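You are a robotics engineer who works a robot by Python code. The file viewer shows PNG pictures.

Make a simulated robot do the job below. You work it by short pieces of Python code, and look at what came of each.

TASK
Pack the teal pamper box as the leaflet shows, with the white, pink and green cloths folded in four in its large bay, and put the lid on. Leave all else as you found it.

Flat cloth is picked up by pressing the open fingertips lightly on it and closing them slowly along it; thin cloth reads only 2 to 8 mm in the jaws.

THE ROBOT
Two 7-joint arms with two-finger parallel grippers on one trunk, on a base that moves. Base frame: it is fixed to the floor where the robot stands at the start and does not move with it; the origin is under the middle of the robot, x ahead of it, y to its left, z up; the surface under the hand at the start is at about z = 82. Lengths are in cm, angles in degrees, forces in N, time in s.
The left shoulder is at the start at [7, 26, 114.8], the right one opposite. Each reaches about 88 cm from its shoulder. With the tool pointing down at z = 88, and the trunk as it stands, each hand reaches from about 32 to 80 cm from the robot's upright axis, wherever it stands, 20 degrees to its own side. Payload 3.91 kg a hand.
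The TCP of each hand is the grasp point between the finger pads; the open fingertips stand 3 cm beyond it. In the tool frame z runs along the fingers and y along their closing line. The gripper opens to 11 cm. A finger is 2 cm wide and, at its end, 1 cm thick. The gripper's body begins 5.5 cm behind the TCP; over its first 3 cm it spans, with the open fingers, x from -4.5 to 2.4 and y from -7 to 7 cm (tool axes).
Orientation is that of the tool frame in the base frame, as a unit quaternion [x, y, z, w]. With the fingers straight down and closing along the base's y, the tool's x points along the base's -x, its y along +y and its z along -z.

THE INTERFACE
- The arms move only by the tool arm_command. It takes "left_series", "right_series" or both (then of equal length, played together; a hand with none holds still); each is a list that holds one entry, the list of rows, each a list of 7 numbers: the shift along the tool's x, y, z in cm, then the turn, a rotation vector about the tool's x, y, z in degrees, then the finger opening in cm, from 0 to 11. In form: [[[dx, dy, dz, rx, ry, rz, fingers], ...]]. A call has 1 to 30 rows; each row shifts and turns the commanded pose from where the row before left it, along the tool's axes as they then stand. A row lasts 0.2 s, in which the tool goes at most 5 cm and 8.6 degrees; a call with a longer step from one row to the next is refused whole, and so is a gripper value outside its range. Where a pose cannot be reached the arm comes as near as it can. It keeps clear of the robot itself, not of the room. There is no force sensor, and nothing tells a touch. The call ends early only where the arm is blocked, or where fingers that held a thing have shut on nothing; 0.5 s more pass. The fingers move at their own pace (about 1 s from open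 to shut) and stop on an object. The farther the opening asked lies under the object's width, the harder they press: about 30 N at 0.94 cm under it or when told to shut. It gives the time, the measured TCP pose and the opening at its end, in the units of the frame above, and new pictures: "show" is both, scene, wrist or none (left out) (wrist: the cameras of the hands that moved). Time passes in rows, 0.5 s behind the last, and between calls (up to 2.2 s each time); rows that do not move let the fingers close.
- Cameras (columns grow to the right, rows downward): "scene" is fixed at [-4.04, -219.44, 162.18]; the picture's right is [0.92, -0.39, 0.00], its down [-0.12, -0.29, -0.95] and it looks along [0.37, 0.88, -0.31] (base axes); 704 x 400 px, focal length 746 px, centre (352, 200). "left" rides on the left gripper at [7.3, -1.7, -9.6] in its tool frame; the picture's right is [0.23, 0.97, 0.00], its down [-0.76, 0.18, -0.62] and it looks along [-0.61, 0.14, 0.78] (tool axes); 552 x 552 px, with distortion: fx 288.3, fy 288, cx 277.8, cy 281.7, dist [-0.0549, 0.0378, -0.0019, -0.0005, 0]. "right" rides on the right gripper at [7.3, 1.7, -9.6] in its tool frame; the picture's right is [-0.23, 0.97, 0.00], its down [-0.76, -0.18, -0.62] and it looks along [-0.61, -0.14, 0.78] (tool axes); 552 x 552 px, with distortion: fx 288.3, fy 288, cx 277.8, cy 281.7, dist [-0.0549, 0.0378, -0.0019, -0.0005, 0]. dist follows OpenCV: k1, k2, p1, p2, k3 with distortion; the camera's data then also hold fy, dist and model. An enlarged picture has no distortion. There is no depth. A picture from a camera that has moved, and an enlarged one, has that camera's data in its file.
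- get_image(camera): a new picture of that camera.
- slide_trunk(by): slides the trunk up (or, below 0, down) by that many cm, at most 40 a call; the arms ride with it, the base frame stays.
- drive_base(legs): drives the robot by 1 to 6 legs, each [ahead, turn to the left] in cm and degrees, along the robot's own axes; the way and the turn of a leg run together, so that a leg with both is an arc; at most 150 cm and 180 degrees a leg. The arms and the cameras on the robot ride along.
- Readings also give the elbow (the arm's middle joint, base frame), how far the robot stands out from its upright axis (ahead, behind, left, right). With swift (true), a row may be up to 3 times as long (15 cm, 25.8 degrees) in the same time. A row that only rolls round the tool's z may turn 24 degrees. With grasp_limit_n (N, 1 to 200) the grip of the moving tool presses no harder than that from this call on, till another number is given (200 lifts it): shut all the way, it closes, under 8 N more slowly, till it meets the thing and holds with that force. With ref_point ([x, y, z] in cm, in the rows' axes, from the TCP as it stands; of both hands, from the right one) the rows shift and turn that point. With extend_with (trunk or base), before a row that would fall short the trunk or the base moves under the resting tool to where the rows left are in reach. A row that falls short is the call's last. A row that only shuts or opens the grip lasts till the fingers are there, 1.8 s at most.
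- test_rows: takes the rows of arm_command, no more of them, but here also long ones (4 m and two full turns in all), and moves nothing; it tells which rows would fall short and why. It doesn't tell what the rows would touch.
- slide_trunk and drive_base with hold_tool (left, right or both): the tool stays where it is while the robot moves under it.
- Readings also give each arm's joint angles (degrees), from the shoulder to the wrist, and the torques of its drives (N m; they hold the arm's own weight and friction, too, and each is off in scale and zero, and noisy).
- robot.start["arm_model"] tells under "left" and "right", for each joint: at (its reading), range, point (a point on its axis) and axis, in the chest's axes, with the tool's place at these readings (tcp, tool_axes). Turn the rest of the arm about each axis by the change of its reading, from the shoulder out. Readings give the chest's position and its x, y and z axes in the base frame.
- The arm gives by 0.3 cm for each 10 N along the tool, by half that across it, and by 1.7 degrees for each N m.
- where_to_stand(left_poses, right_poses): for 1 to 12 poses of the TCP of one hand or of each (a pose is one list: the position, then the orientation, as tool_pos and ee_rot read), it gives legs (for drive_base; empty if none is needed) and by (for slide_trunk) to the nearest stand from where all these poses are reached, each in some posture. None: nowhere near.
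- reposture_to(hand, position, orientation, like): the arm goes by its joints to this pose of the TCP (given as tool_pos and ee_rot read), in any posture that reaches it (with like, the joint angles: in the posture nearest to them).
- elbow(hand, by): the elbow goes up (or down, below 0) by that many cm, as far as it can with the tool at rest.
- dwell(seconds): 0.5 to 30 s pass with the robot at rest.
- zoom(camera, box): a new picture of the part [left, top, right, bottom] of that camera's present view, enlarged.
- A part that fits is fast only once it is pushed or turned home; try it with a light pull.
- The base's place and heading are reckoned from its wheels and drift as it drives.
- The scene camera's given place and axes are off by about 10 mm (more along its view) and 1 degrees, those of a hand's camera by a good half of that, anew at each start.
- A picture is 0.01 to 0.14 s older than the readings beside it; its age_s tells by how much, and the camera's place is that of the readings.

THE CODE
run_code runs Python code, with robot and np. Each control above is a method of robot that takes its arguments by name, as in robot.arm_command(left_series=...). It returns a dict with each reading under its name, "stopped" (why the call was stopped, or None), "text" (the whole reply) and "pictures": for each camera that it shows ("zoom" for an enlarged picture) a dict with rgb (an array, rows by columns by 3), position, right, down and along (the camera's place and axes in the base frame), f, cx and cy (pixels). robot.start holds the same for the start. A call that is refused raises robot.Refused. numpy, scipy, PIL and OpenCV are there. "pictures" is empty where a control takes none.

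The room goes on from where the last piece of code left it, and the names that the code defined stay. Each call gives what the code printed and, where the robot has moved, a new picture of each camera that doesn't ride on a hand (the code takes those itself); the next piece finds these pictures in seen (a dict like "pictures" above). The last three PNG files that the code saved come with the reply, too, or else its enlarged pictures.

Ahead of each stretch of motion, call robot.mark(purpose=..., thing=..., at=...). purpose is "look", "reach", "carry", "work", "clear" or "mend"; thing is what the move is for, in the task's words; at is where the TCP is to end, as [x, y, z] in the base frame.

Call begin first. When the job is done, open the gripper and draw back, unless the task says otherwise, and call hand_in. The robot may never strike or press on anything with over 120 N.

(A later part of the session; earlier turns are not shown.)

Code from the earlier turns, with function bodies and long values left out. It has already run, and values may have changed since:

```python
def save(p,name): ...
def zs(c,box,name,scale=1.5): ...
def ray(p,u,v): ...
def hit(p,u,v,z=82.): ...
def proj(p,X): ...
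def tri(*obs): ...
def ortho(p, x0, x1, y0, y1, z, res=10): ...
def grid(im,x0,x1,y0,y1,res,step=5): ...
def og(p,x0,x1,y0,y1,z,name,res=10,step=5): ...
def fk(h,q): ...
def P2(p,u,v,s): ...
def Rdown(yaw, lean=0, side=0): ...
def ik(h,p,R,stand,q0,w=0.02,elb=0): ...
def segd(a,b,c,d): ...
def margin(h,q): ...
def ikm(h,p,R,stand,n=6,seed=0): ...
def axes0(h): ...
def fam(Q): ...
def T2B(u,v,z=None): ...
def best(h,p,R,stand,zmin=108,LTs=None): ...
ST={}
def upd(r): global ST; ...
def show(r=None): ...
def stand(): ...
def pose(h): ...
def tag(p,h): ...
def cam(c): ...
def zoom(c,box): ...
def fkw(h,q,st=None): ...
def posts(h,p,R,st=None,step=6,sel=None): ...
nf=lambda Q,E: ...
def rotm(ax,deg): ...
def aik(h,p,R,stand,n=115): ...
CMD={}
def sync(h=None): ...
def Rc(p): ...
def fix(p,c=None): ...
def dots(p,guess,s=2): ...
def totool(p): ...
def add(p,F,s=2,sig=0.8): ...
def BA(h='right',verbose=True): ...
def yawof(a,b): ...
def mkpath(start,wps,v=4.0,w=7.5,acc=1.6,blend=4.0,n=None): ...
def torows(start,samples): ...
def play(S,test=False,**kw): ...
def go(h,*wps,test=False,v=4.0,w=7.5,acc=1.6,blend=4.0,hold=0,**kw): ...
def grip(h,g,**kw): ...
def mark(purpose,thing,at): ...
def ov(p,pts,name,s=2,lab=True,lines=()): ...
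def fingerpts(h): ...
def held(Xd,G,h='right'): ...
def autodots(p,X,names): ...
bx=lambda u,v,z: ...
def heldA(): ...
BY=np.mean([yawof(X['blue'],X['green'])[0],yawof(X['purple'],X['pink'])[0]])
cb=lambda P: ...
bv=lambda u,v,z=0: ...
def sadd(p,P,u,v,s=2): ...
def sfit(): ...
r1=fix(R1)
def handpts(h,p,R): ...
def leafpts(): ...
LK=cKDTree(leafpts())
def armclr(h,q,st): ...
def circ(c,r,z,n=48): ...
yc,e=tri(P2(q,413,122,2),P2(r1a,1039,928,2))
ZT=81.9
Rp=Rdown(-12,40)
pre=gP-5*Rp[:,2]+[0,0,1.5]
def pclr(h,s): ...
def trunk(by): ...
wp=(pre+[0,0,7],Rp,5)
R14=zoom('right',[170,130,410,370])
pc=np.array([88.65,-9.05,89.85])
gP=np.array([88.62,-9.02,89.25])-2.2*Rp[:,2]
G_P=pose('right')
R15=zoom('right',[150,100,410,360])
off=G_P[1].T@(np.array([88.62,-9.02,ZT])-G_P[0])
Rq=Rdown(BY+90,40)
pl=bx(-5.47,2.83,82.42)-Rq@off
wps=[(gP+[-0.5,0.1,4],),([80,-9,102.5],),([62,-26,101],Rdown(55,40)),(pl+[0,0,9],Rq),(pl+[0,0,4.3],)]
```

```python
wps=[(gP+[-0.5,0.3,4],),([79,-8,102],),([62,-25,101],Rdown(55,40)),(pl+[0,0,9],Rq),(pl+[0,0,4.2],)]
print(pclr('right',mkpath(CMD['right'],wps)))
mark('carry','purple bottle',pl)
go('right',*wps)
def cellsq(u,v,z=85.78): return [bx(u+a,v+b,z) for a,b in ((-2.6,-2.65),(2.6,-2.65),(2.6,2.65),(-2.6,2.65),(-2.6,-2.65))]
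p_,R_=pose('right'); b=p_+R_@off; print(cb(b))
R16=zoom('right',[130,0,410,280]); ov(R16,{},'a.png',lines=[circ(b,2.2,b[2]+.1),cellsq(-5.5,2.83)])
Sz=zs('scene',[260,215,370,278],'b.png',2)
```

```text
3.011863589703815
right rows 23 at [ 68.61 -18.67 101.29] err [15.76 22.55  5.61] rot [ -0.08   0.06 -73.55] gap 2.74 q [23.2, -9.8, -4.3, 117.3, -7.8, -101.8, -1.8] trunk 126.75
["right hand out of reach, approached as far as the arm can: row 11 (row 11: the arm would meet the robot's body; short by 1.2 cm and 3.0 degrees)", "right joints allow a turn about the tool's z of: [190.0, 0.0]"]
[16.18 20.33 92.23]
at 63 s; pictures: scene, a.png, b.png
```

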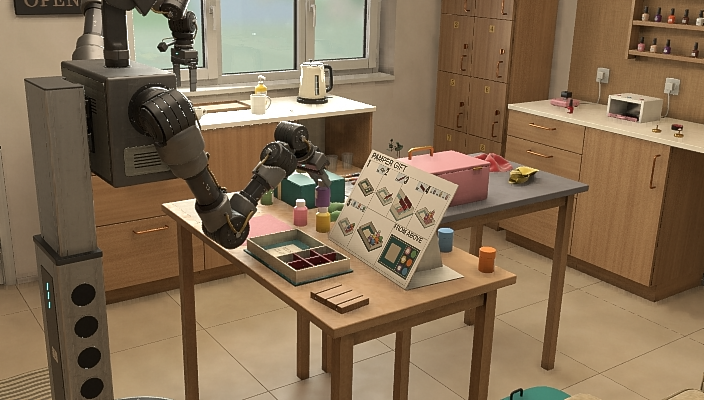

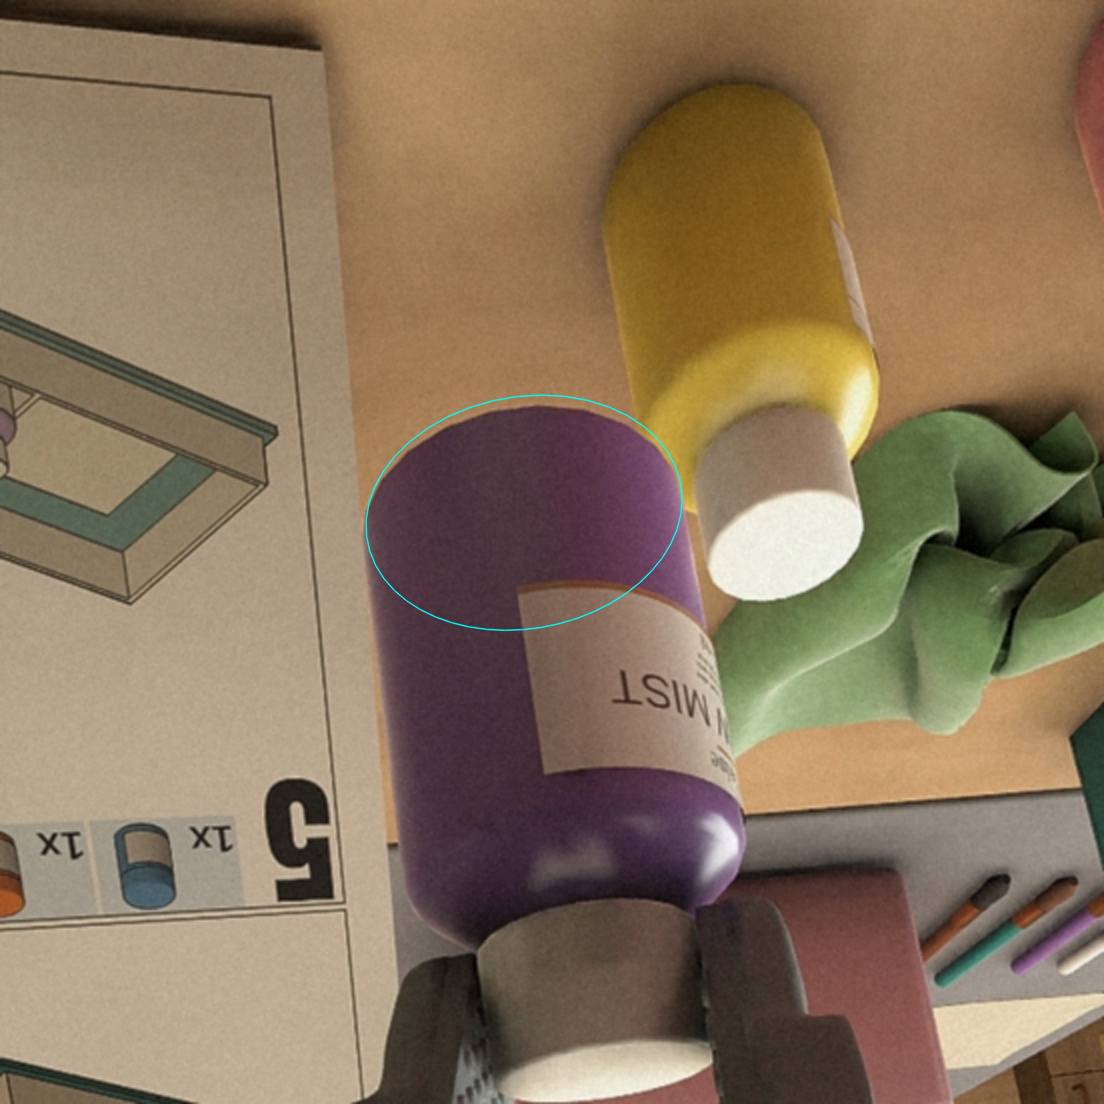

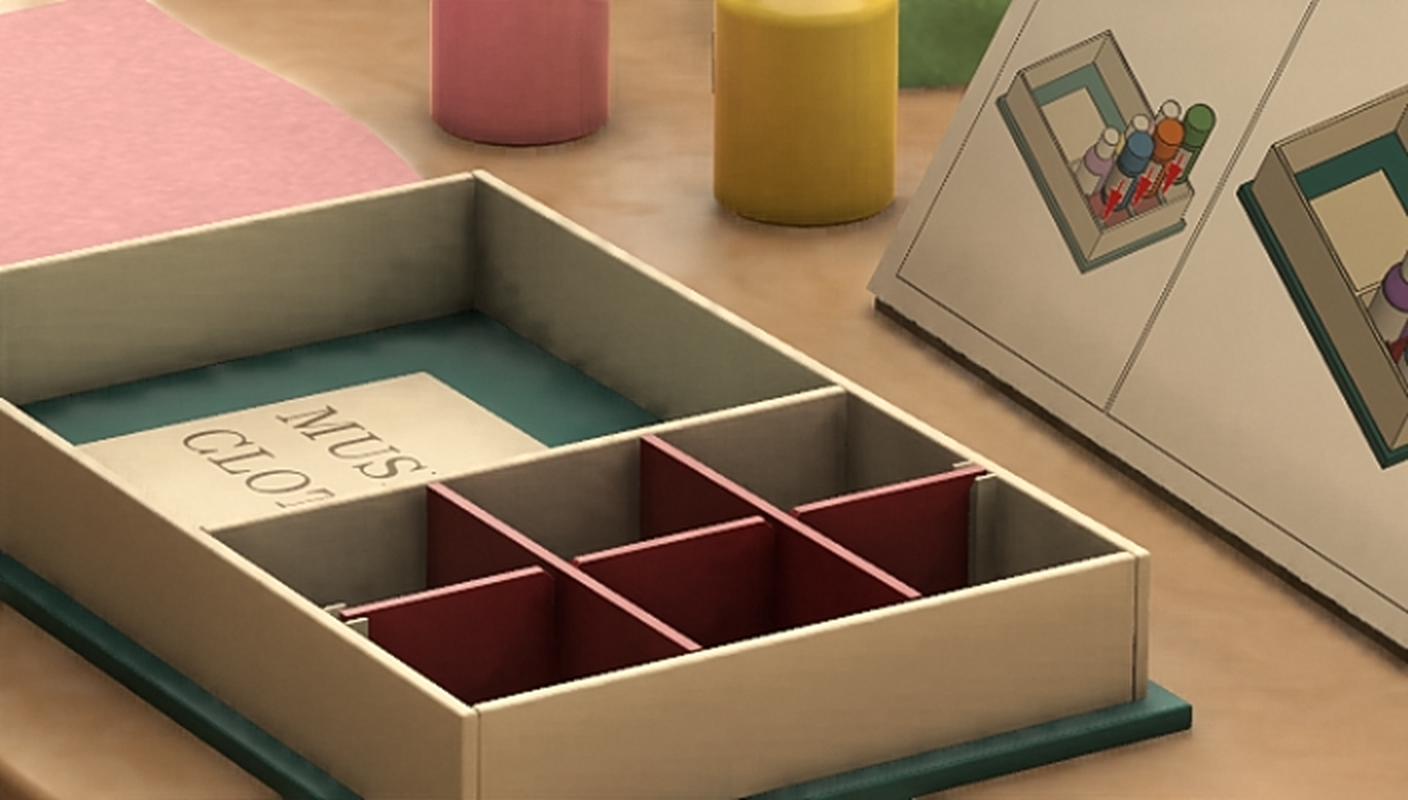

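```python
sync('right'); show()
p_,R_=pose('right')
r=posts('right',p_,R_,None,4,lambda Q,E:(Q[:,1]<100))
_play=play
def play(S,test=False,**kw):
    r=_play(S,test,**kw)
    if r is not None and 'out of reach' in r['text']:
        sync(); raise RuntimeError('fell short')
    return r
```

```text
t 63.3; stopped None; left_tool_pos [38.49, 33.14, 123.49]; left_finger_gap 11.0; left_joint angles [-18.4, 138.1, 24.1, 112.4, -67.4, 39.9, 139.0]; right_tool_pos [68.61, -18.67, 101.29]; right_finger_gap 2.74; right_joint angles [23.2, -9.8, -4.3, 117.3, -7.8, -101.8, -1.8]; right_elbow [37.3, -31.6, 93.8]; robot x, y, heading [8.43, -19.38, 15.1]; chest position [8.61, -19.42, 126.75]; 
   [ 117.   14. -145.  117.  -28.  -33.  165.] [ 57. -41. 142.] 2
   [ 111.   21. -133.  117.  -39.  -35.  161.] [ 58. -45. 138.] 11
   [ 106.   26. -123.  116.  -47.  -36.  159.] [ 59. -47. 135.] 13
   [  99.   29. -111.  116.  -56.  -38.  156.] [ 59. -49. 131.] 16
   [ 90.  31. -98. 115. -65. -40. 153.] [ 59. -50. 127.] 19
   [ 81.  32. -83. 114. -76. -43. 150.] [ 59. -50. 122.] 8
   [  43.   18.  -57.  114.   80. -108.  -31.] [ 50. -44. 101.] 4
   [  39.   15.  -49.  115.   69. -106.  -28.] [ 48. -43.  99.] 9
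   [  35.   12.  -42.  115.   59. -105.  -25.] [ 46. -42.  97.] 10
   [  31.    9.  -35.  116.   48. -104.  -22.] [ 44. -41.  96.] 11
   [  28.    5.  -28.  117.   36. -103.  -18.] [ 42. -39.  95.] 12
   [  27.    3.  -24.  117.   28. -102.  -15.] [ 41. -38.  94.] 13
   [  25.   -1.  -18.  117.   18. -102.  -11.] [ 40. -36.  94.] 13
   [  24.   -5.  -12.  117.    7. -102.   -7.] [ 39. -34.  94.] 13
   [  23.   -8.   -6.  117.   -4. -102.   -3.] [ 38. -32.  94.] 13
   [  23.  -12.   -1.  117.  -14. -102.    0.] [ 37. -30.  94.] 11
   [  24.  -16.    5.  117.  -25. -102.    4.] [ 36. -28.  95.] 7
   [  24.  -19.   10.  117.  -33. -103.    7.] [ 36. -27.  95.] 4
at 63 s; pictures: none, as the robot has not moved
```

```python
q0=np.array(ST['right_joint angles'])
for yaw in (BY+60,BY+90):
    Rq=Rdown(yaw,40); pl=bx(-5.47,2.83,82.42)-Rq@off
    print(yaw); Q,E,M=posts('right',pl+[0,0,9],Rq,None,8,nf)
    for i in (0,np.argmax(M),len(Q)-1)[1:]:
        print(Q[i])
        for s in np.linspace(0,1,9):
            a,B,pts=fkw('right',q0+(Q[i]-q0)*s); print('   ',a,'bottom',a+B@off,'tilt %.0f'%np.degrees(np.arccos((B@G_P[1].T)[2,2])),'elbow',pts[3].round(),'clr %.1f'%LK.query(np.vstack([handpts('right',a,B),a+B@off]))[0].min())
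```

```text
73.02094511447153
   [ 115.   87. -133.  139.  -37.   -5.   76.] [ 37. -78. 127.] 5
[ 114.8    87.18 -132.77  139.26  -37.36   -5.     76.1 ]
    [ 68.62 -18.68 101.32] bottom [ 69.73 -18.06  92.26] tilt 1 elbow [ 37. -32.  94.] clr 6.3
    [ 71.61 -14.61 113.63] bottom [ 76.7  -13.98 106.05] tilt 27 elbow [ 45. -37.  97.] clr 7.8
    [ 69.84 -10.57 120.93] bottom [ 77.09  -9.14 115.53] tilt 47 elbow [ 52. -43. 103.] clr 13.9
    [ 67.02  -8.8  121.96] bottom [ 74.84  -6.35 117.89] tilt 58 elbow [ 56. -49. 110.] clr 18.1
    [ 65.55 -11.06 118.45] bottom [ 73.11  -8.09 114.24] tilt 59 elbow [ 56. -55. 117.] clr 16.6
    [ 65.15 -17.68 113.22] bottom [ 72.03 -15.12 107.76] tilt 51 elbow [ 55. -62. 123.] clr 11.9
    [ 63.74 -27.02 108.21] bottom [ 69.32 -25.5  101.12] tilt 38 elbow [ 50. -69. 127.] clr 11.5
    [ 59.45 -35.94 103.94] bottom [ 62.81 -35.17  95.47] tilt 21 elbow [ 44. -74. 128.] clr 15.8
    [ 52.17 -41.24 100.5 ] bottom [ 52.55 -40.02  91.44] tilt 0 elbow [ 37. -78. 127.] clr 23.5
[ -0.3   76.97  -2.19 139.74 -58.72  -3.42  78.09]
    [ 68.62 -18.68 101.32] bottom [ 69.73 -18.06  92.26] tilt 1 elbow [ 37. -32.  94.] clr 6.3
    [ 71.82 -24.87 101.87] bottom [ 74.9  -24.72  93.25] tilt 12 elbow [ 38. -39.  92.] clr 2.8
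    [ 73.26 -29.48 103.44] bottom [ 77.99 -29.51  95.6 ] tilt 23 elbow [ 38. -46.  92.] clr 2.0
    [ 73.03 -32.31 105.08] bottom [ 78.88 -32.02  98.05] tilt 32 elbow [ 37. -54.  94.] clr 2.7
    [ 71.26 -33.71 105.97] bottom [ 77.54 -32.67  99.39] tilt 37 elbow [ 37. -60.  96.] clr 4.6
    [ 68.09 -34.46 105.63] bottom [ 74.01 -32.54  98.92] tilt 36 elbow [ 36. -66. 100.] clr 7.4
    [ 63.68 -35.49 104.15] bottom [ 68.41 -33.01  96.73] tilt 29 elbow [ 35. -71. 105.] clr 11.3
    [ 58.27 -37.63 102.12] bottom [ 61.08 -35.32  93.72] tilt 16 elbow [ 35. -75. 111.] clr 16.5
    [ 52.18 -41.26 100.48] bottom [ 52.56 -40.04  91.41] tilt 0 elbow [ 35. -77. 118.] clr 23.5
103.02094511447153
   [ 123.   76. -144.  127.  -37.   20.   52.] [ 42. -75. 131.] 3
[ 48.32  78.35 -52.54 126.08 -61.64  18.55  50.31]
    [ 68.62 -18.68 101.32] bottom [ 69.73 -18.06  92.26] tilt 1 elbow [ 37. -32.  94.] clr 6.3
    [ 73.01 -19.7  106.76] bottom [ 77.25 -19.47  98.65] tilt 21 elbow [ 41. -38.  94.] clr 2.7
    [ 74.45 -19.19 111.25] bottom [ 80.81 -18.59 104.7 ] tilt 38 elbow [ 44. -44.  96.] clr 2.4
    [ 73.5  -18.2  113.23] bottom [ 80.77 -16.57 107.93] tilt 49 elbow [ 47. -50.  99.] clr 4.1
    [ 70.99 -18.19 112.21] bottom [ 78.12 -15.36 107.22] tilt 52 elbow [ 48. -56. 102.] clr 6.4
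    [ 67.61 -20.44 108.9 ] bottom [ 73.77 -16.85 103.17] tilt 47 elbow [ 48. -62. 107.] clr 7.9
    [ 63.57 -25.48 104.81] bottom [ 68.12 -21.98  97.69] tilt 36 elbow [ 47. -67. 112.] clr 10.4
    [ 58.71 -32.85 101.6 ] bottom [ 61.1  -30.3   93.14] tilt 19 elbow [ 44. -72. 117.] clr 15.5
    [ 52.82 -41.23 100.49] bottom [ 52.54 -39.98  91.43] tilt 0 elbow [ 40. -76. 121.] clr 22.5
[ 26.31  69.8  -19.58 125.59 -77.47  17.26  49.35]
    [ 68.62 -18.68 101.32] bottom [ 69.73 -18.06  92.26] tilt 1 elbow [ 37. -32.  94.] clr 6.3
    [ 72.88 -21.69 104.38] bottom [ 76.7  -21.57  96.07] tilt 18 elbow [ 40. -38.  93.] clr 2.2
    [ 74.77 -23.07 107.41] bottom [ 80.58 -22.82 100.35] tilt 33 elbow [ 41. -44.  94.] clr 1.1
    [ 74.44 -23.37 109.1 ] bottom [ 81.3  -22.33 103.13] tilt 43 elbow [ 42. -50.  95.] clr 1.7
    [ 72.26 -23.67 108.77] bottom [ 79.19 -21.5  103.2 ] tilt 47 elbow [ 43. -56.  98.] clr 3.4
    [ 68.68 -25.16 106.62] bottom [ 74.78 -22.05 100.55] tilt 44 elbow [ 43. -62. 101.] clr 6.1
    [ 64.08 -28.65 103.62] bottom [ 68.6  -25.3   96.41] tilt 34 elbow [ 43. -66. 105.] clr 9.9
    [ 58.72 -34.24 101.14] bottom [ 61.06 -31.58  92.71] tilt 19 elbow [ 42. -71. 110.] clr 15.5
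    [ 52.83 -41.25 100.49] bottom [ 52.54 -40.    91.42] tilt 0 elbow [ 40. -74. 115.] clr 22.5
at 63 s; pictures: none, as the robot has not moved
```

```python
for cz in (134,138,142):
    print(cz); posts('right',p_,R_,(*stand()[:3],cz),7,lambda Q,E:(Q[:,1]<100)&(Q[:,2]<5))
Rq=Rdown(BY+90,40); pl=bx(-5.47,2.83,82.42)-Rq@off
for wps in ([([64,-27,101],Rdown(70,40)),(pl+[0,0,9],Rq),(pl+[0,0,4.2],)],[([66,-24,100.5],Rdown(85,40)),(pl+[0,0,9],Rq),(pl+[0,0,4.2],)],[([66,-30,101],Rdown(70,50)),(pl+[0,0,9],Rq),(pl+[0,0,4.2],)]):
    print(pclr('right',mkpath(CMD['right'],wps))); go('right',*wps,test=True)
```

```text
134
   [ 107.   14. -146.  112.  -23.  -39.  160.] [ 59. -40. 142.] 1
   [ 101.   21. -134.  111.  -33.  -41.  154.] [ 60. -44. 139.] 13
   [  93.   27. -120.  111.  -42.  -43.  148.] [ 60. -48. 134.] 24
   [  84.   31. -105.  110.  -51.  -46.  142.] [ 59. -50. 130.] 30
   [ 73.  33. -89. 110. -60. -49. 137.] [ 58. -51. 124.] 24
   [ 63.  32. -73. 109. -68. -52. 131.] [ 56. -52. 120.] 16
   [ 54.  29. -57. 108. -77. -57. 126.] [ 54. -51. 115.] 7
   [ 27.   3. -36. 107.  82. -93. -57.] [ 41. -38. 102.] 2
   [ 25.   2. -33. 108.  72. -92. -51.] [ 40. -37. 101.] 12
   [ 23.   1. -29. 109.  62. -91. -45.] [ 39. -37. 100.] 22
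   [ 21.  -0. -26. 110.  51. -90. -38.] [ 37. -37. 100.] 23
   [ 20.  -1. -23. 111.  42. -90. -32.] [ 37. -37.  99.] 22
   [ 18.  -2. -19. 111.  31. -90. -25.] [ 36. -36.  99.] 21
   [ 17.  -4. -15. 112.  21. -89. -19.] [ 35. -36.  99.] 19
   [ 17.  -5. -12. 112.  10. -89. -12.] [ 34. -35.  99.] 18
   [ 16.  -6.  -8. 112.  -1. -89.  -5.] [ 34. -35.  99.] 17
   [ 16.  -8.  -4. 112. -12. -89.   1.] [ 34. -34.  99.] 15
   [ 17.  -9.  -0. 112. -22. -89.   8.] [ 34. -33.  99.] 14
   [ 17. -11.   4. 111. -33. -90.  15.] [ 34. -32.  99.] 12
138
   [ 101.   14. -147.  108.  -20.  -41.  156.] [ 60. -40. 142.] 0
   [  96.   20. -137.  108.  -26.  -43.  150.] [ 60. -44. 140.] 10
   [  90.   26. -125.  107.  -34.  -45.  143.] [ 60. -47. 136.] 22
   [  83.   30. -113.  107.  -39.  -47.  138.] [ 59. -49. 133.] 34
   [  75.   32. -101.  106.  -45.  -49.  132.] [ 58. -51. 129.] 38
   [ 67.  33. -88. 106. -50. -51. 126.] [ 57. -52. 125.] 34
   [ 59.  33. -76. 106. -55. -54. 120.] [ 55. -52. 122.] 29
   [ 52.  32. -64. 105. -60. -57. 115.] [ 53. -52. 118.] 24
   [ 45.  29. -53. 105. -64. -60. 109.] [ 51. -52. 115.] 20
   [ 40.  26. -45. 104. -67. -63. 104.] [ 50. -51. 113.] 17
   [ 36.  23. -36. 104. -69. -66.  98.] [ 48. -49. 110.] 15
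   [ 32.  19. -29. 104. -71. -68.  92.] [ 46. -48. 109.] 13
   [ 29.  15. -22. 104. -72. -71.  87.] [ 44. -46. 107.] 12
   [ 27.  12. -17. 104. -72. -73.  81.] [ 43. -44. 106.] 12
   [ 25.   9. -13. 104. -72. -75.  75.] [ 41. -43. 105.] 12
   [ 16. -11. -13. 106.  47. -81. -50.] [ 33. -31. 103.] 12
   [ 15. -10. -13. 107.  38. -82. -41.] [ 32. -33. 103.] 13
   [ 14.  -9. -12. 107.  34. -82. -37.] [ 32. -33. 103.] 14
   [ 17. -13. -12. 106.  55. -81. -59.] [ 33. -30. 104.] 10
   [ 17. -14. -12. 105.  57. -80. -62.] [ 33. -30. 104.] 9
   [ 17. -15. -11. 105.  59. -80. -64.] [ 33. -29. 104.] 8
   [ 13.  -8. -11. 108.  19. -82. -23.] [ 32. -34. 102.] 15
   [ 18. -16. -10. 105.  62. -79. -69.] [ 33. -29. 104.] 7
   [ 13.  -7. -10. 108.  11. -82. -17.] [ 32. -35. 102.] 16
   [ 13.  -7.  -9. 108.   7. -82. -13.] [ 32. -35. 102.] 16
   [ 13.  -7.  -8. 108.   4. -82. -10.] [ 32. -35. 102.] 16
   [ 22.   5.  -8. 104. -68. -78.  66.] [ 40. -41. 104.] 16
   [ 13.  -6.  -7. 108.  -4. -82.  -3.] [ 32. -35. 102.] 17
   [ 22.   4.  -6. 104. -67. -78.  63.] [ 39. -40. 104.] 17
   [ 13.  -6.  -6. 108. -12. -82.   3.] [ 32. -36. 102.] 17
   [ 14.  -5.  -5. 108. -16. -82.   7.] [ 33. -36. 102.] 18
   [ 20. -21.  -5. 104.  70. -77. -83.] [ 33. -25. 106.] 2
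   [ 20.   2.  -4. 105. -62. -79.  55.] [ 38. -39. 104.] 22
   [ 20. -22.  -3. 104.  71. -76. -85.] [ 33. -25. 106.] 1
   [ 19.   1.  -3. 105. -59. -80.  50.] [ 37. -39. 103.] 24
   [ 15.  -4.  -3. 107. -34. -82.  23.] [ 34. -37. 102.] 19
   [ 16.  -3.  -2. 107. -38. -82.  27.] [ 34. -37. 102.] 20
   [ 18.  -1.  -2. 106. -51. -81.  42.] [ 36. -38. 103.] 22
   [ 16.  -2.  -2. 106. -44. -81.  34.] [ 35. -37. 103.] 21
142
   [  95.   14. -146.  103.  -17.  -43.  151.] [ 60. -40. 142.] 1
   [  90.   20. -137.  103.  -22.  -44.  144.] [ 60. -44. 140.] 10
   [  86.   24. -128.  103.  -26.  -45.  138.] [ 60. -46. 137.] 19
   [  80.   28. -117.  102.  -30.  -47.  132.] [ 59. -49. 134.] 30
   [  74.   31. -108.  102.  -34.  -49.  126.] [ 58. -50. 132.] 39
   [ 67.  33. -98. 102. -37. -50. 120.] [ 57. -52. 129.] 42
   [ 60.  33. -87. 102. -40. -52. 114.] [ 55. -53. 126.] 42
   [ 54.  33. -77. 102. -43. -55. 108.] [ 53. -53. 123.] 41
   [ 48.  32. -68. 101. -45. -57. 102.] [ 52. -53. 120.] 39
   [ 42.  31. -59. 101. -46. -59.  96.] [ 50. -53. 118.] 38
   [ 38.  29. -52. 101. -47. -61.  91.] [ 48. -52. 116.] 37
   [ 33.  26. -45. 101. -48. -62.  85.] [ 46. -51. 114.] 36
   [ 30.  24. -38. 101. -48. -64.  78.] [ 45. -50. 112.] 36
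   [ 27.  21. -33. 101. -47. -66.  72.] [ 43. -49. 111.] 37
   [ 24.  19. -29. 101. -46. -68.  67.] [ 42. -48. 110.] 38
   [ 22.  16. -24. 101. -44. -69.  60.] [ 40. -47. 109.] 39
   [ 20.  13. -21. 102. -42. -70.  54.] [ 39. -46. 108.] 36
   [ 18.  11. -18. 102. -39. -71.  47.] [ 38. -45. 107.] 34
   [ 16.   8. -15. 102. -35. -72.  41.] [ 36. -44. 107.] 31
   [ 15.   6. -14. 102. -32. -73.  35.] [ 36. -43. 106.] 29
   [ 14.   4. -12. 103. -28. -74.  28.] [ 34. -41. 106.] 27
   [ 13.   2. -11. 103. -23. -74.  22.] [ 34. -40. 106.] 25
   [ 12.  -0.  -9. 103. -18. -75.  15.] [ 33. -39. 106.] 23
   [ 12.  -2.  -9. 103. -13. -75.   8.] [ 32. -38. 106.] 21
   [ 11.  -4.  -8. 103.  -8. -75.   2.] [ 31. -37. 106.] 19
   [ 11.  -6.  -7. 103.  -3. -75.  -4.] [ 31. -36. 106.] 17
   [ 11.  -7.  -7. 103.   2. -75. -11.] [ 30. -35. 106.] 16
   [ 11.  -9.  -6. 103.   8. -75. -18.] [ 30. -34. 106.] 14
   [ 11. -11.  -5. 103.  12. -75. -23.] [ 30. -33. 106.] 12
   [ 11. -13.  -4. 103.  17. -75. -30.] [ 29. -32. 106.] 10
   [ 11. -15.  -3. 103.  22. -74. -37.] [ 29. -30. 107.] 8
   [ 11. -18.  -2. 103.  27. -74. -44.] [ 29. -29. 107.] 5
   [ 12. -20.   0. 102.  31. -73. -50.] [ 29. -27. 108.] 3
   [ 13. -22.   2. 102.  35. -72. -56.] [ 29. -26. 108.] 1
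12.641510378957083
14 right hand would fall short: row 1, 2, 3, 4, 5, 6, 7, 8, 9, 10, 11, 12 (row 1: the arm would meet the robot's body; short by 0.4 cm and 2.0 degrees; another posture of the arm reaches the last pose; with extend_with the robot looks for a place from which the rows are in reach)
10.800533403690313
17 right hand would fall short: row 2, 3, 4, 5, 6, 7, 8, 9, 10, 11, 12, 13, 14 (row 2: the arm would meet the robot's body; short by 0.5 cm and 5.0 degrees; another posture of the arm reaches the last pose; with extend_with the robot looks for a place from which the rows are in reach)
12.61462894029925
14 right hand would fall short: row 1, 2, 3, 4, 5, 6, 7, 8, 9, 10, 11, 12 (row 1: the arm would meet the robot's body; short by 0.4 cm and 1.0 degrees; another posture of the arm reaches the last pose; with extend_with the robot looks for a place from which the rows are in reach)
at 63 s; pictures: scene
```

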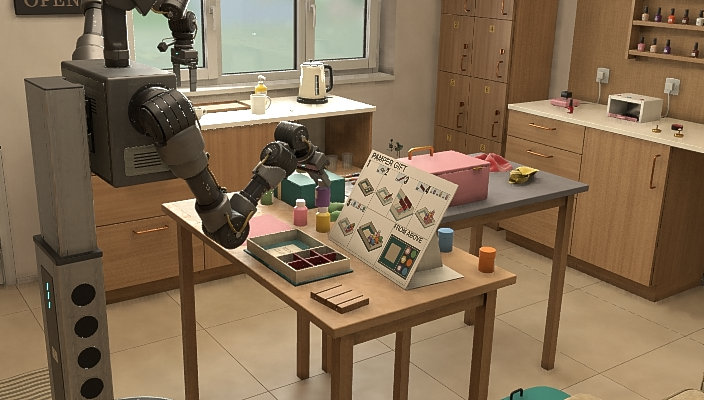

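```python
mark('mend','purple bottle',pose('right')[0])
r=upd(robot.slide_trunk(by=13,hold_tool='right')); sync(); show()
wps=[([62,-29,101],Rdown(70,40)),(pl+[0,0,9],Rq),(pl+[0,0,4.2],)]
go('right',*wps,test=True)
```

```text
t 65.8; stopped None; left_tool_pos [38.42, 33.11, 136.47]; left_finger_gap 11.0; left_joint angles [-18.5, 138.0, 24.2, 112.5, -67.5, 39.9, 139.1]; right_tool_pos [68.48, -18.61, 101.24]; right_finger_gap 2.74; right_joint angles [12.1, -5.3, -7.1, 106.1, -6.3, -79.1, -0.7]; right_elbow [31.7, -36.1, 103.6]; robot x, y, heading [8.43, -19.38, 15.1]; chest position [8.55, -19.42, 139.74]; 
14 every row is in reach
at 66 s; pictures: scene
```

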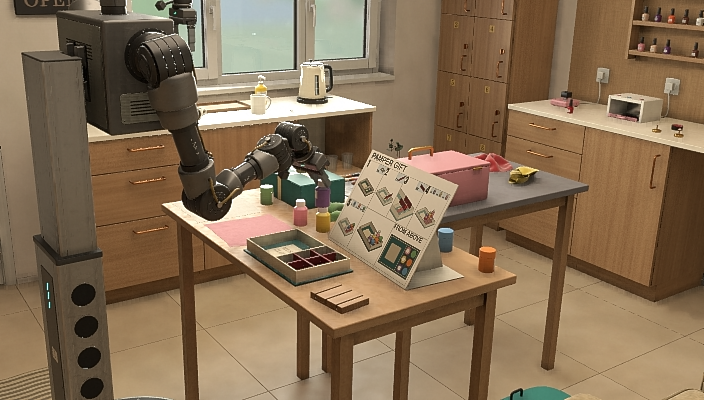

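```python
mark('carry','purple bottle',pl)
go('right',*wps)
p_,R_=pose('right'); b=p_+R_@off; print(cb(b),ST['right_elbow'])
R16=zoom('right',[130,0,410,280]); ov(R16,{},'a.png',lines=[circ(b,2.2,b[2]+.1),cellsq(-5.5,2.83)])
Sz=zs('scene',[260,215,370,278],'b.png',2)
```

```text
right rows 14 at [ 52.92 -41.32  95.69] err [ 0.07 -0.1   0.01] rot [ 0.09 -0.38  0.15] gap 2.74 q [16.5, 61.7, -36.6, 104.5, -62.6, 5.9, 22.9] trunk 139.77
["right joints allow a turn about the tool's z of: [150.0, -200.0]"]
[-5.36  2.72 86.63] [38.4, -71.9, 121.7]
at 71 s; pictures: scene, a.png, b.png
```

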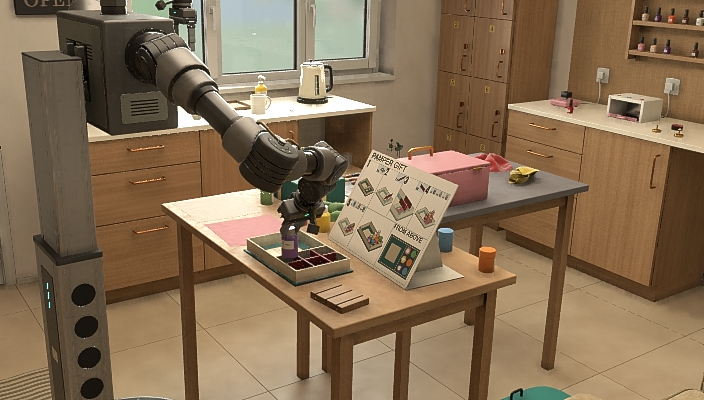

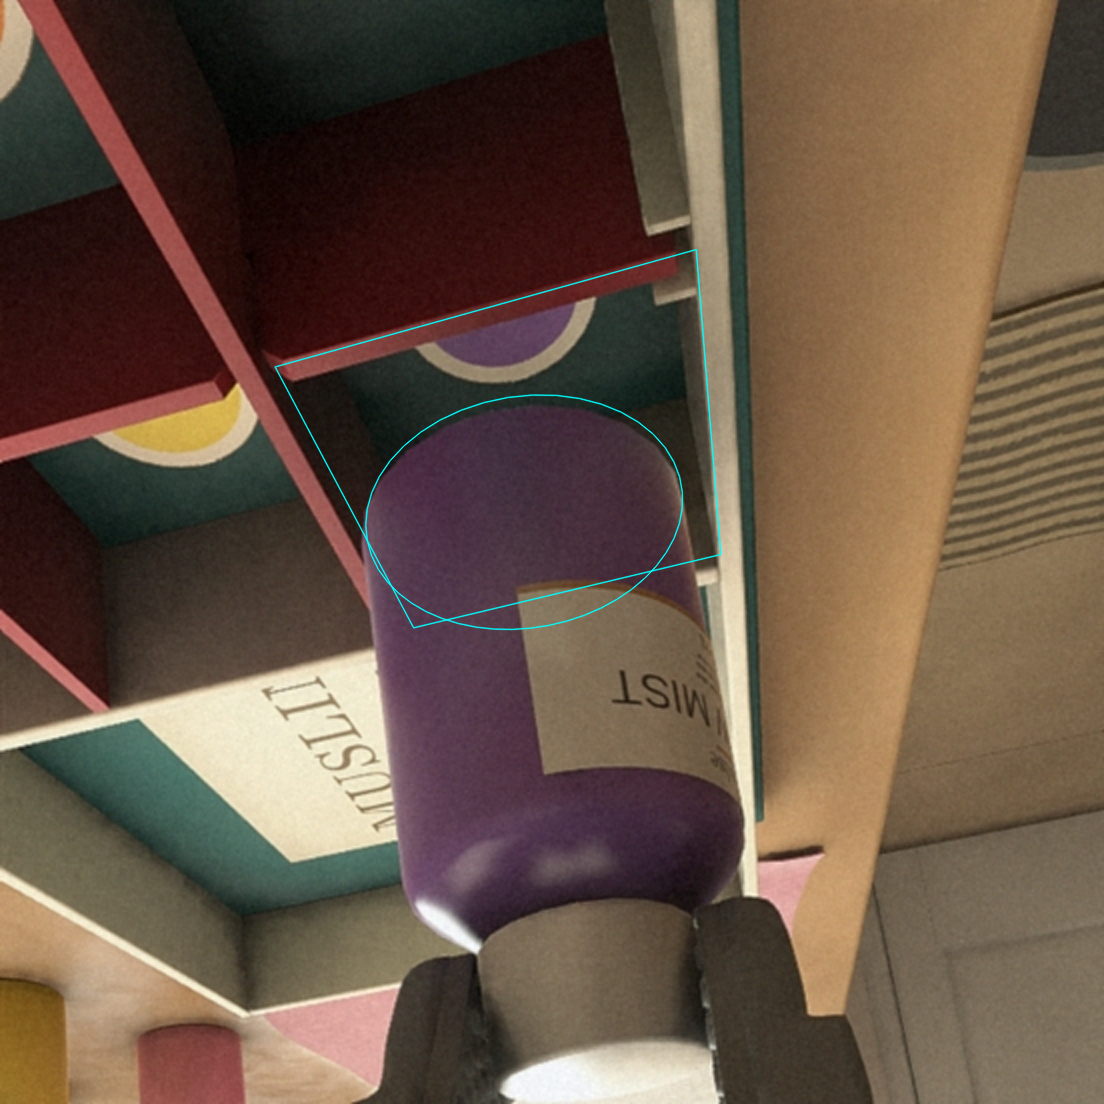

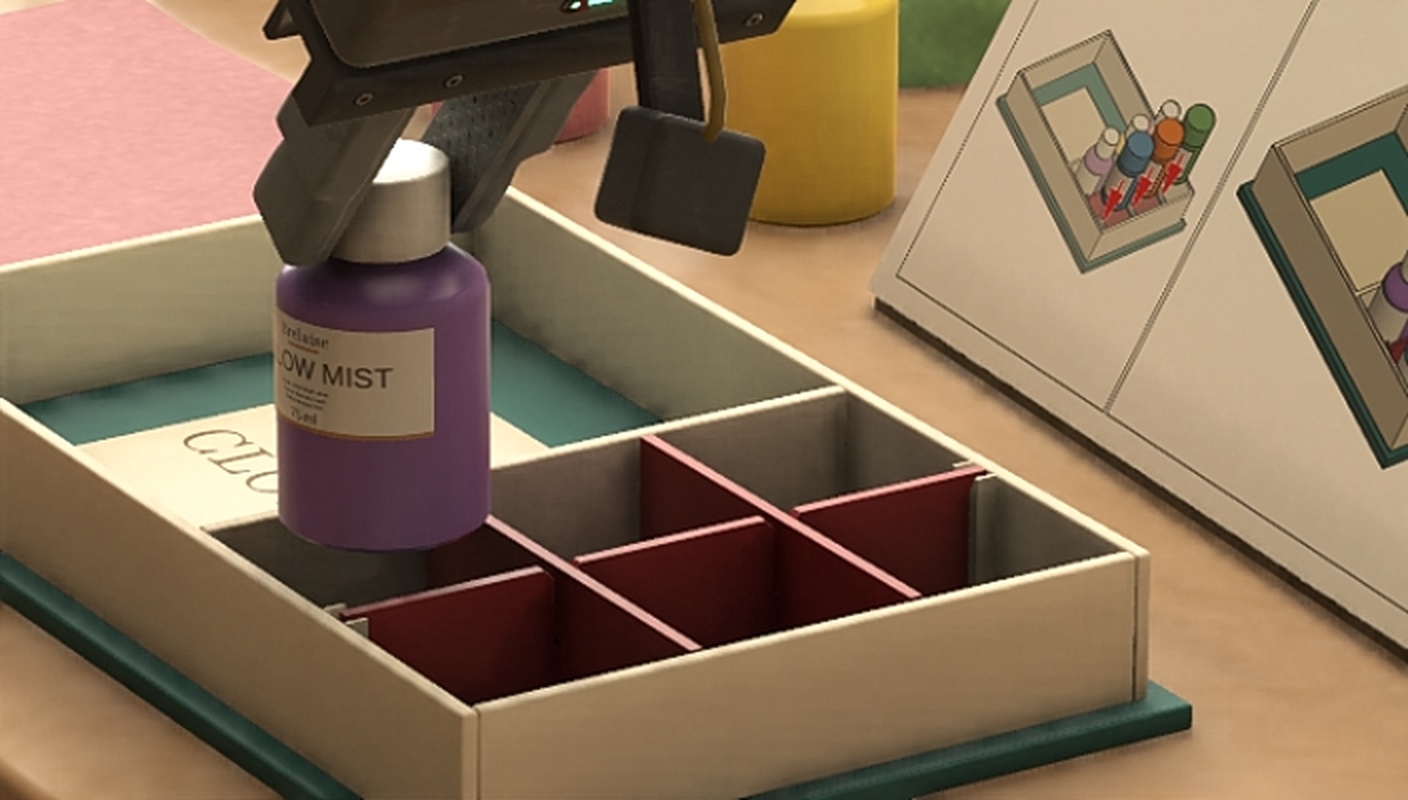

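```python
sync('right'); p=CMD['right'][0]+bv(-0.08,0.08); p[2]=pl[2]-0.05
go('right',(p+[0,0,3.4],Rq),(p,),v=1.6,blend=0.4)
mark('clear','purple bottle',p+[0,0,6])
grip('right',4.2); sync('right')
Ry=Rdown(58,20)
def capgrip(c,R): return np.array([c[0],c[1],89.2])-2.2*R[:,2]
gY=capgrip(yc,Ry); print(gY)
posts('right',gY,Ry,None,14,nf)
wps=[(p+[0,0,5.5],),([66,-19,98],Ry,5),(gY+[0,0,5],),(gY+[0,0,3.8],)]
print(pclr('right',mkpath(CMD['right'],wps+[(gY,)]))); go('right',*wps,(gY,),test=True)
```

```text
right rows 4 at [ 52.77 -41.22  91.6 ] err [-0.05  0.04  0.17] rot [0.03 0.31 0.15] gap 2.74 q [16.0, 58.0, -39.1, 97.2, -61.2, 5.5, 16.9] trunk 139.78
["right joints allow a turn about the tool's z of: [160.0, -190.0]"]
right rows 1 at [ 52.79 -41.23  91.44] err [-0.03  0.03  0.01] rot [0.19 0.33 0.14] gap 4.24 q [15.8, 58.0, -39.1, 97.1, -61.1, 5.5, 16.8] trunk 139.76
["right joints allow a turn about the tool's z of: [160.0, -190.0]"]
[ 71.55 -12.65  91.27]
   [  86.    4. -147.   68.  -17.    3.  124.] [ 59. -33. 134.] 0
   [  81.    9. -131.   67.  -28.   -0.  113.] [ 59. -36. 132.] 16
   [  75.   12. -115.   65.  -39.   -6.  101.] [ 58. -38. 129.] 32
   [ 69.  14. -99.  63. -47. -13.  91.] [ 57. -40. 126.] 37
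   [ 62.  15. -83.  60. -54. -21.  80.] [ 56. -40. 122.] 30
   [ 55.  14. -67.  59. -58. -30.  70.] [ 54. -40. 120.] 26
   [ 50.  12. -52.  57. -61. -40.  60.] [ 52. -40. 117.] 23
   [ 45.   9. -38.  57. -62. -49.  50.] [ 50. -39. 115.] 22
   [ 41.   6. -27.  57. -61. -58.  41.] [ 49. -38. 113.] 23
   [ 37.   2. -17.  59. -58. -65.  30.] [ 47. -36. 111.] 25
   [ 34.  -1.  -9.  61. -52. -71.  19.] [ 45. -35. 110.] 22
   [ 32.  -5.  -4.  63. -44. -75.   7.] [ 43. -34. 109.] 18
   [ 30.  -7.  -1.  66. -33. -78.  -5.] [ 41. -32. 109.] 16
2.475430846392891
14 every row is in reach
at 73 s; pictures: scene
```

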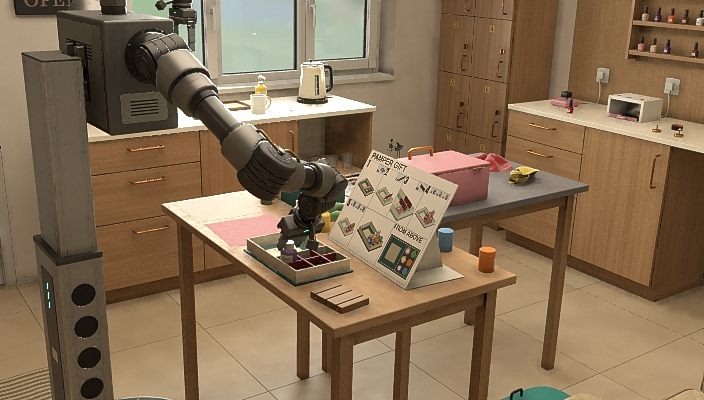

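```python
Ry=Rdown(35,20); gY=capgrip(yc,Ry)
wps=[(p+[0,0,5.5],),([66,-18,98],Ry,5),(gY+[0,0,5],),(gY,)]
print(pclr('right',mkpath(CMD['right'],wps)))
mark('reach','yellow bottle',gY)
go('right',*wps,acc=1.3)
R17=zoom('right',[150,100,410,360]); ov(R17,fingerpts('right'),'a.png',lines=[circ(yc,1.4,89.85),circ(yc,2.2,ZT+.1)])
R17b=cam('right'); save(R17b,'b.png')
```

```text
2.871214264011543
right rows 17 at [ 71.46 -12.46  91.13] err [ 0.13 -0.01 -0.14] rot [-0.42  0.19 -0.19] gap 4.94 q [58.9, 12.8, -77.7, 61.4, -56.3, -34.4, 101.2] trunk 139.86
["right joints allow a turn about the tool's z of: [190.0, -320.0]"]
at 77 s; pictures: scene, a.png, b.png
```

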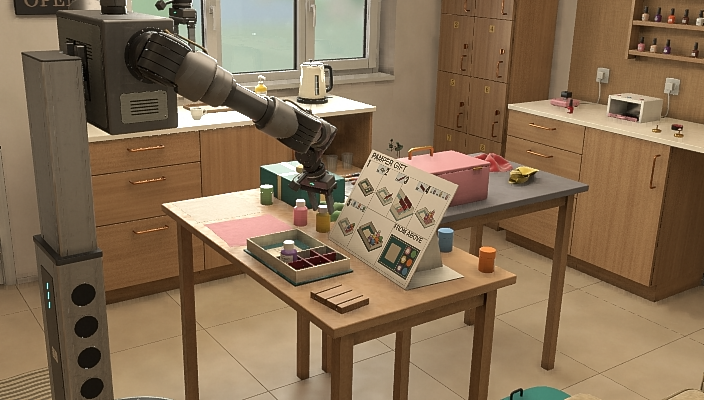

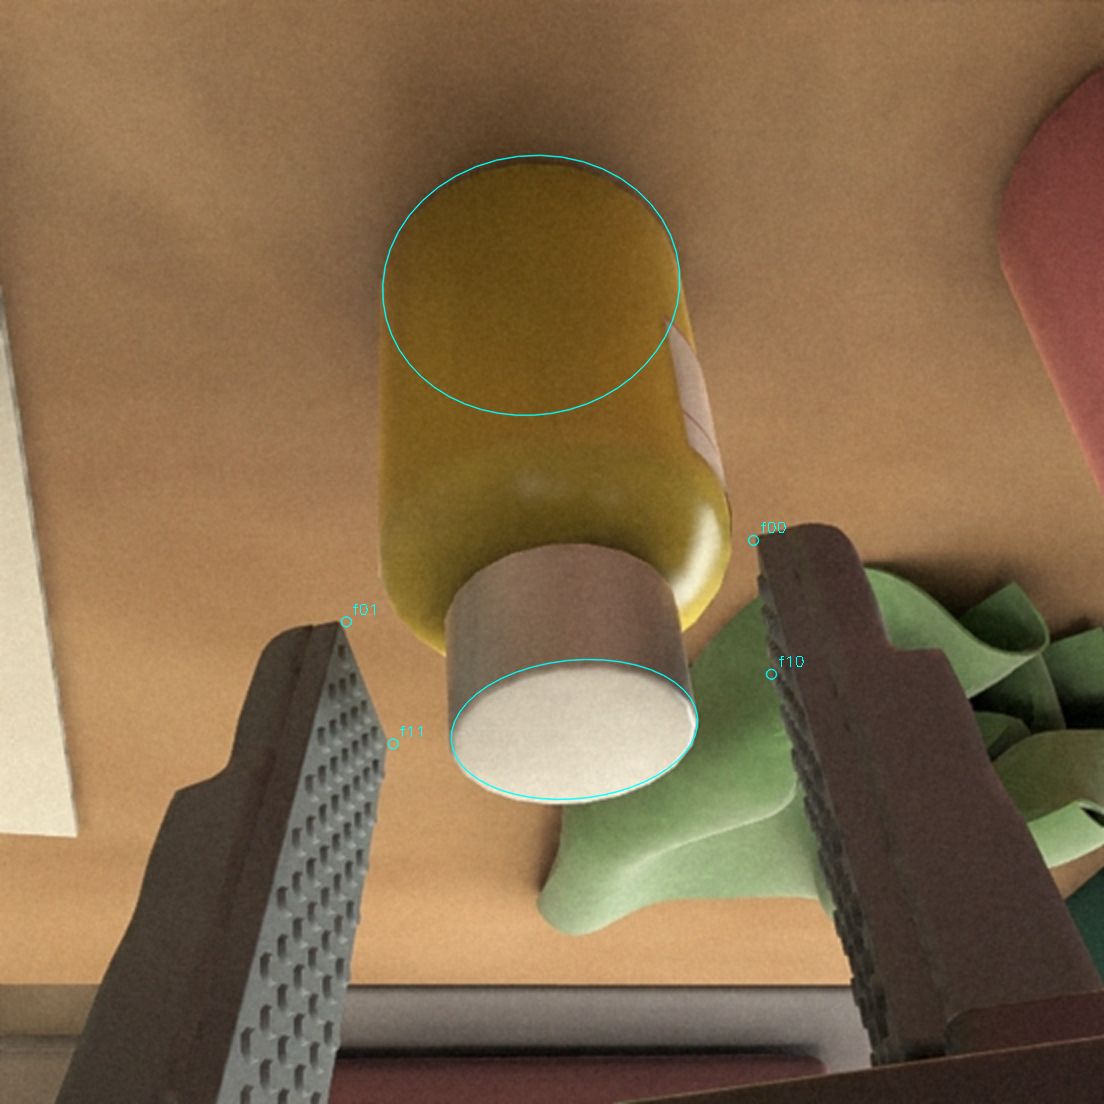

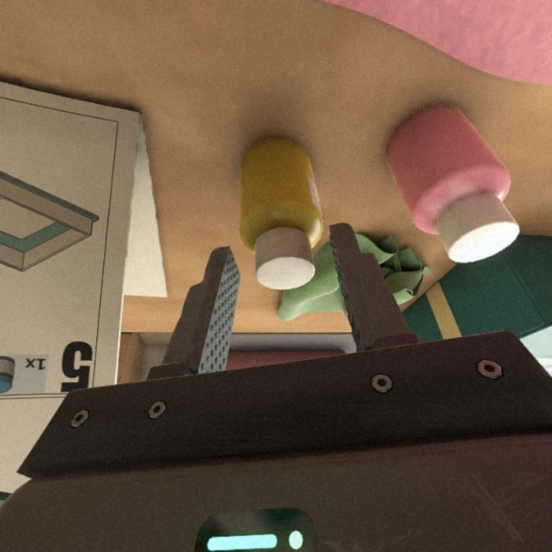

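```python
pk,e=tri((fix(R17b),485,242),(r1,522,189.5)); print('pink',pk,e,hit(fix(R17b),485,242,89.85))
mark('work','yellow bottle',gY)
sync('right'); go('right',(CMD['right'][0]+[-0.03,0.03,0.15],None,4.0)); grip('right',0); G=pose('right'); sync('right')
off=G[1].T@(np.array([yc[0]+0.04,yc[1]+0.04,ZT])-G[0]); off[1]=0; print(off)
Rq=Rdown(BY+45,20); pl=bx(0.03,2.85,82.44)-Rq@off
wps=[(G[0]+[0,0,6],),([65,-22,98.3],),(pl+[0,0,7],Rq),(pl+[0,0,4.1],)]
mark('carry','yellow bottle',pl); print(pclr('right',mkpath(CMD['right'],wps)))
go('right',*wps,blend=3)
p_,R_=pose('right'); b=p_+R_@off; print(cb(b),ST['right_elbow'])
R18=zoom('right',[130,50,410,330]); ov(R18,{},'a.png',lines=[circ(b,2.2,b[2]+.1),cellsq(0,2.83)])
Sz=zs('scene',[260,215,370,278],'b.png',2)
```

```text
pink [66.94 -4.61 90.  ] [0.02, 0.02] [67.07 -4.36 89.85]
right rows 1 at [ 71.38 -12.41  91.31] err [-0.05  0.02  0.03] rot [0. 0. 0.] gap 4.03 q [59.0, 12.8, -77.6, 61.7, -56.6, -34.6, 101.6] trunk 139.86
["right joints allow a turn about the tool's z of: [190.0, -320.0]"]
right rows 1 at [ 71.43 -12.42  91.26] err [ 0.    0.01 -0.02] rot [ 0.02  0.01 -0.11] gap 2.74 q [59.0, 12.7, -77.6, 61.4, -56.6, -34.6, 101.5] trunk 139.86
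["right joints allow a turn about the tool's z of: [190.0, -320.0]"]
[2.47 0.   9.06]
3.118371706421753
right rows 13 at [ 57.51 -39.46  95.82] err [ 0.01 -0.08 -0.07] rot [ 0.06 -0.4   0.06] gap 2.74 q [48.0, 61.8, -76.7, 116.5, -52.8, -28.0, 85.2] trunk 139.75
["right joints allow a turn about the tool's z of: [90.0, -260.0]"]
[ 0.08  2.76 86.47] [45.8, -69.3, 126.5]
at 82 s; pictures: scene, a.png, b.png
```

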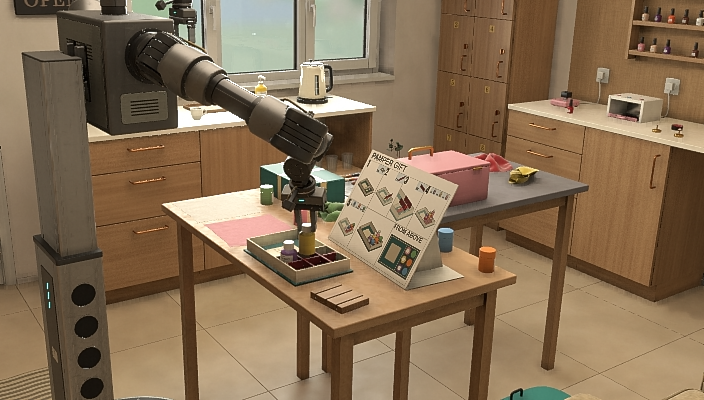

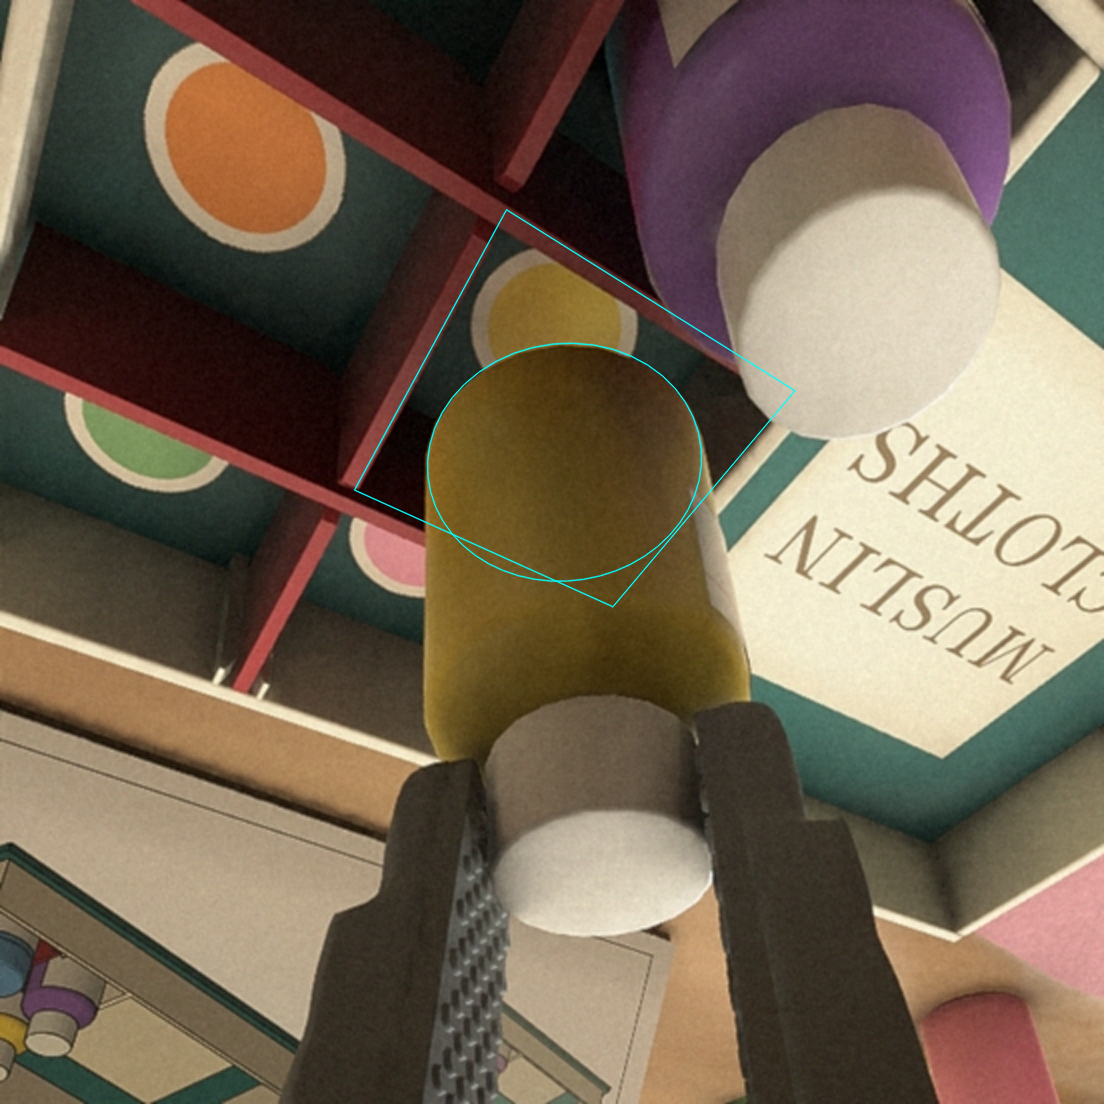

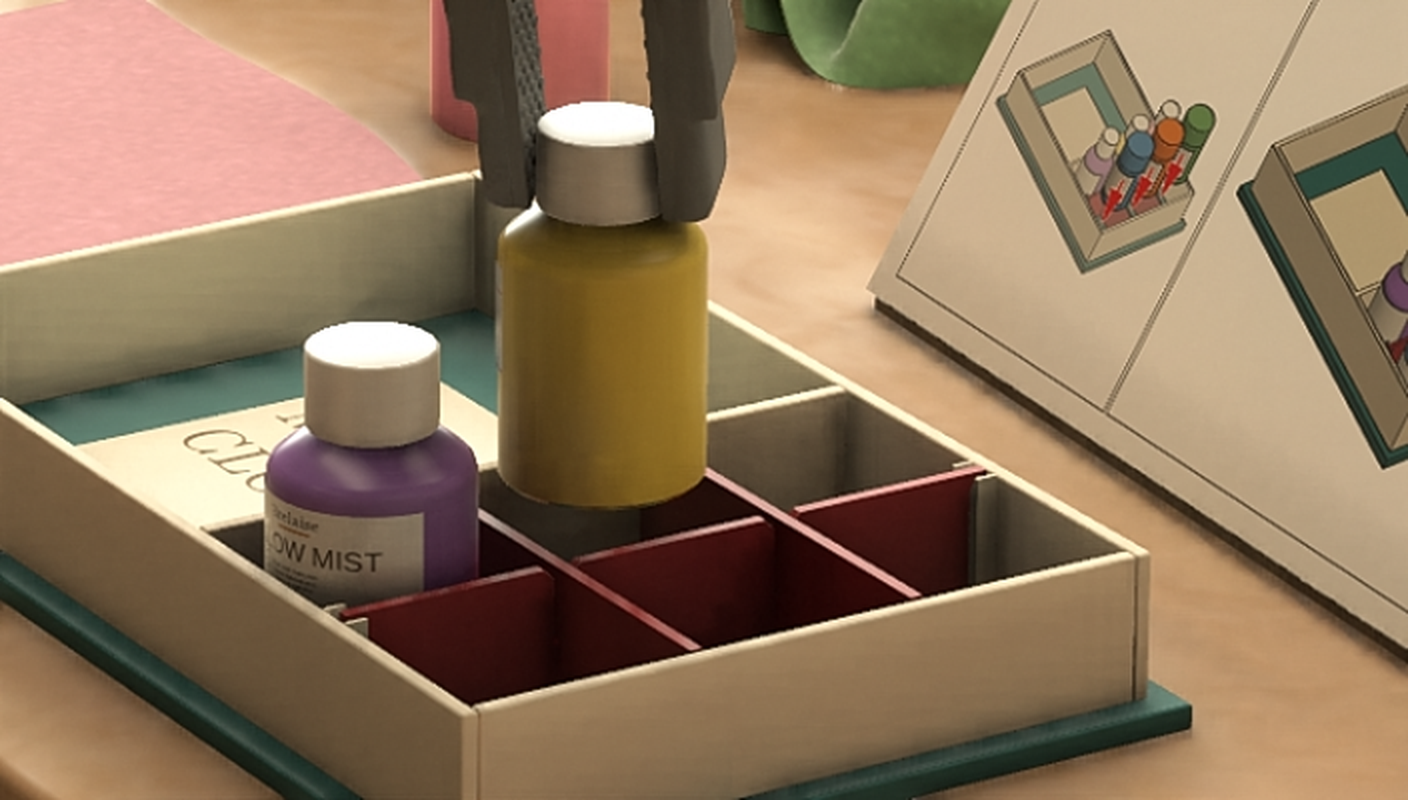

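```python
sync('right'); p=CMD['right'][0]+bv(-0.03,0.08); p[2]=pl[2]-0.03
go('right',(p+[0,0,3.4],Rq),(p,),v=1.6,blend=0.4)
mark('clear','yellow bottle',p+[0,0,6])
grip('right',4.2); sync('right')
pk=np.array([66.98,-4.53,89.85]); Ry=Rdown(58,20); gK=capgrip(pk,Ry)+[0,0,0.05]
wps=[(p+[0,0,4.5],),(gK+[-0.5,-1,5],Ry,5),(gK,)]
print(pclr('right',mkpath(CMD['right'],wps))); go('right',*wps,acc=1.3,test=True)
mark('reach','pink bottle',gK)
go('right',*wps,acc=1.3,blend=2.5)
R19=zoom('right',[150,100,410,360]); ov(R19,fingerpts('right'),'a.png',lines=[circ(pk,1.4,89.85),circ(pk,2.2,ZT+.1)])
R19b=cam('right'); save(R19b,'b.png')
```

```text
right rows 4 at [ 57.51 -39.37  91.88] err [0.05 0.02 0.12] rot [0.08 0.02 0.07] gap 2.74 q [43.5, 59.6, -77.4, 110.6, -46.5, -28.2, 78.6] trunk 139.75
["right joints allow a turn about the tool's z of: [90.0, -260.0]"]
right rows 1 at [ 57.54 -39.36  91.75] err [ 0.08  0.03 -0.01] rot [0.08 0.02 0.07] gap 4.24 q [43.4, 59.6, -77.4, 110.5, -46.4, -28.3, 78.5] trunk 139.74
["right joints allow a turn about the tool's z of: [90.0, -260.0]"]
9.832664956148086
14 every row is in reach
right rows 14 at [66.57 -5.08 91.26] err [-0.01  0.09 -0.06] rot [0.11 0.43 0.15] gap 4.84 q [60.5, 6.2, -82.6, 59.7, -54.9, -26.7, 85.6] trunk 139.84
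["right joints allow a turn about the tool's z of: [170.0, -300.0]"]
at 87 s; pictures: scene, a.png, b.png
```

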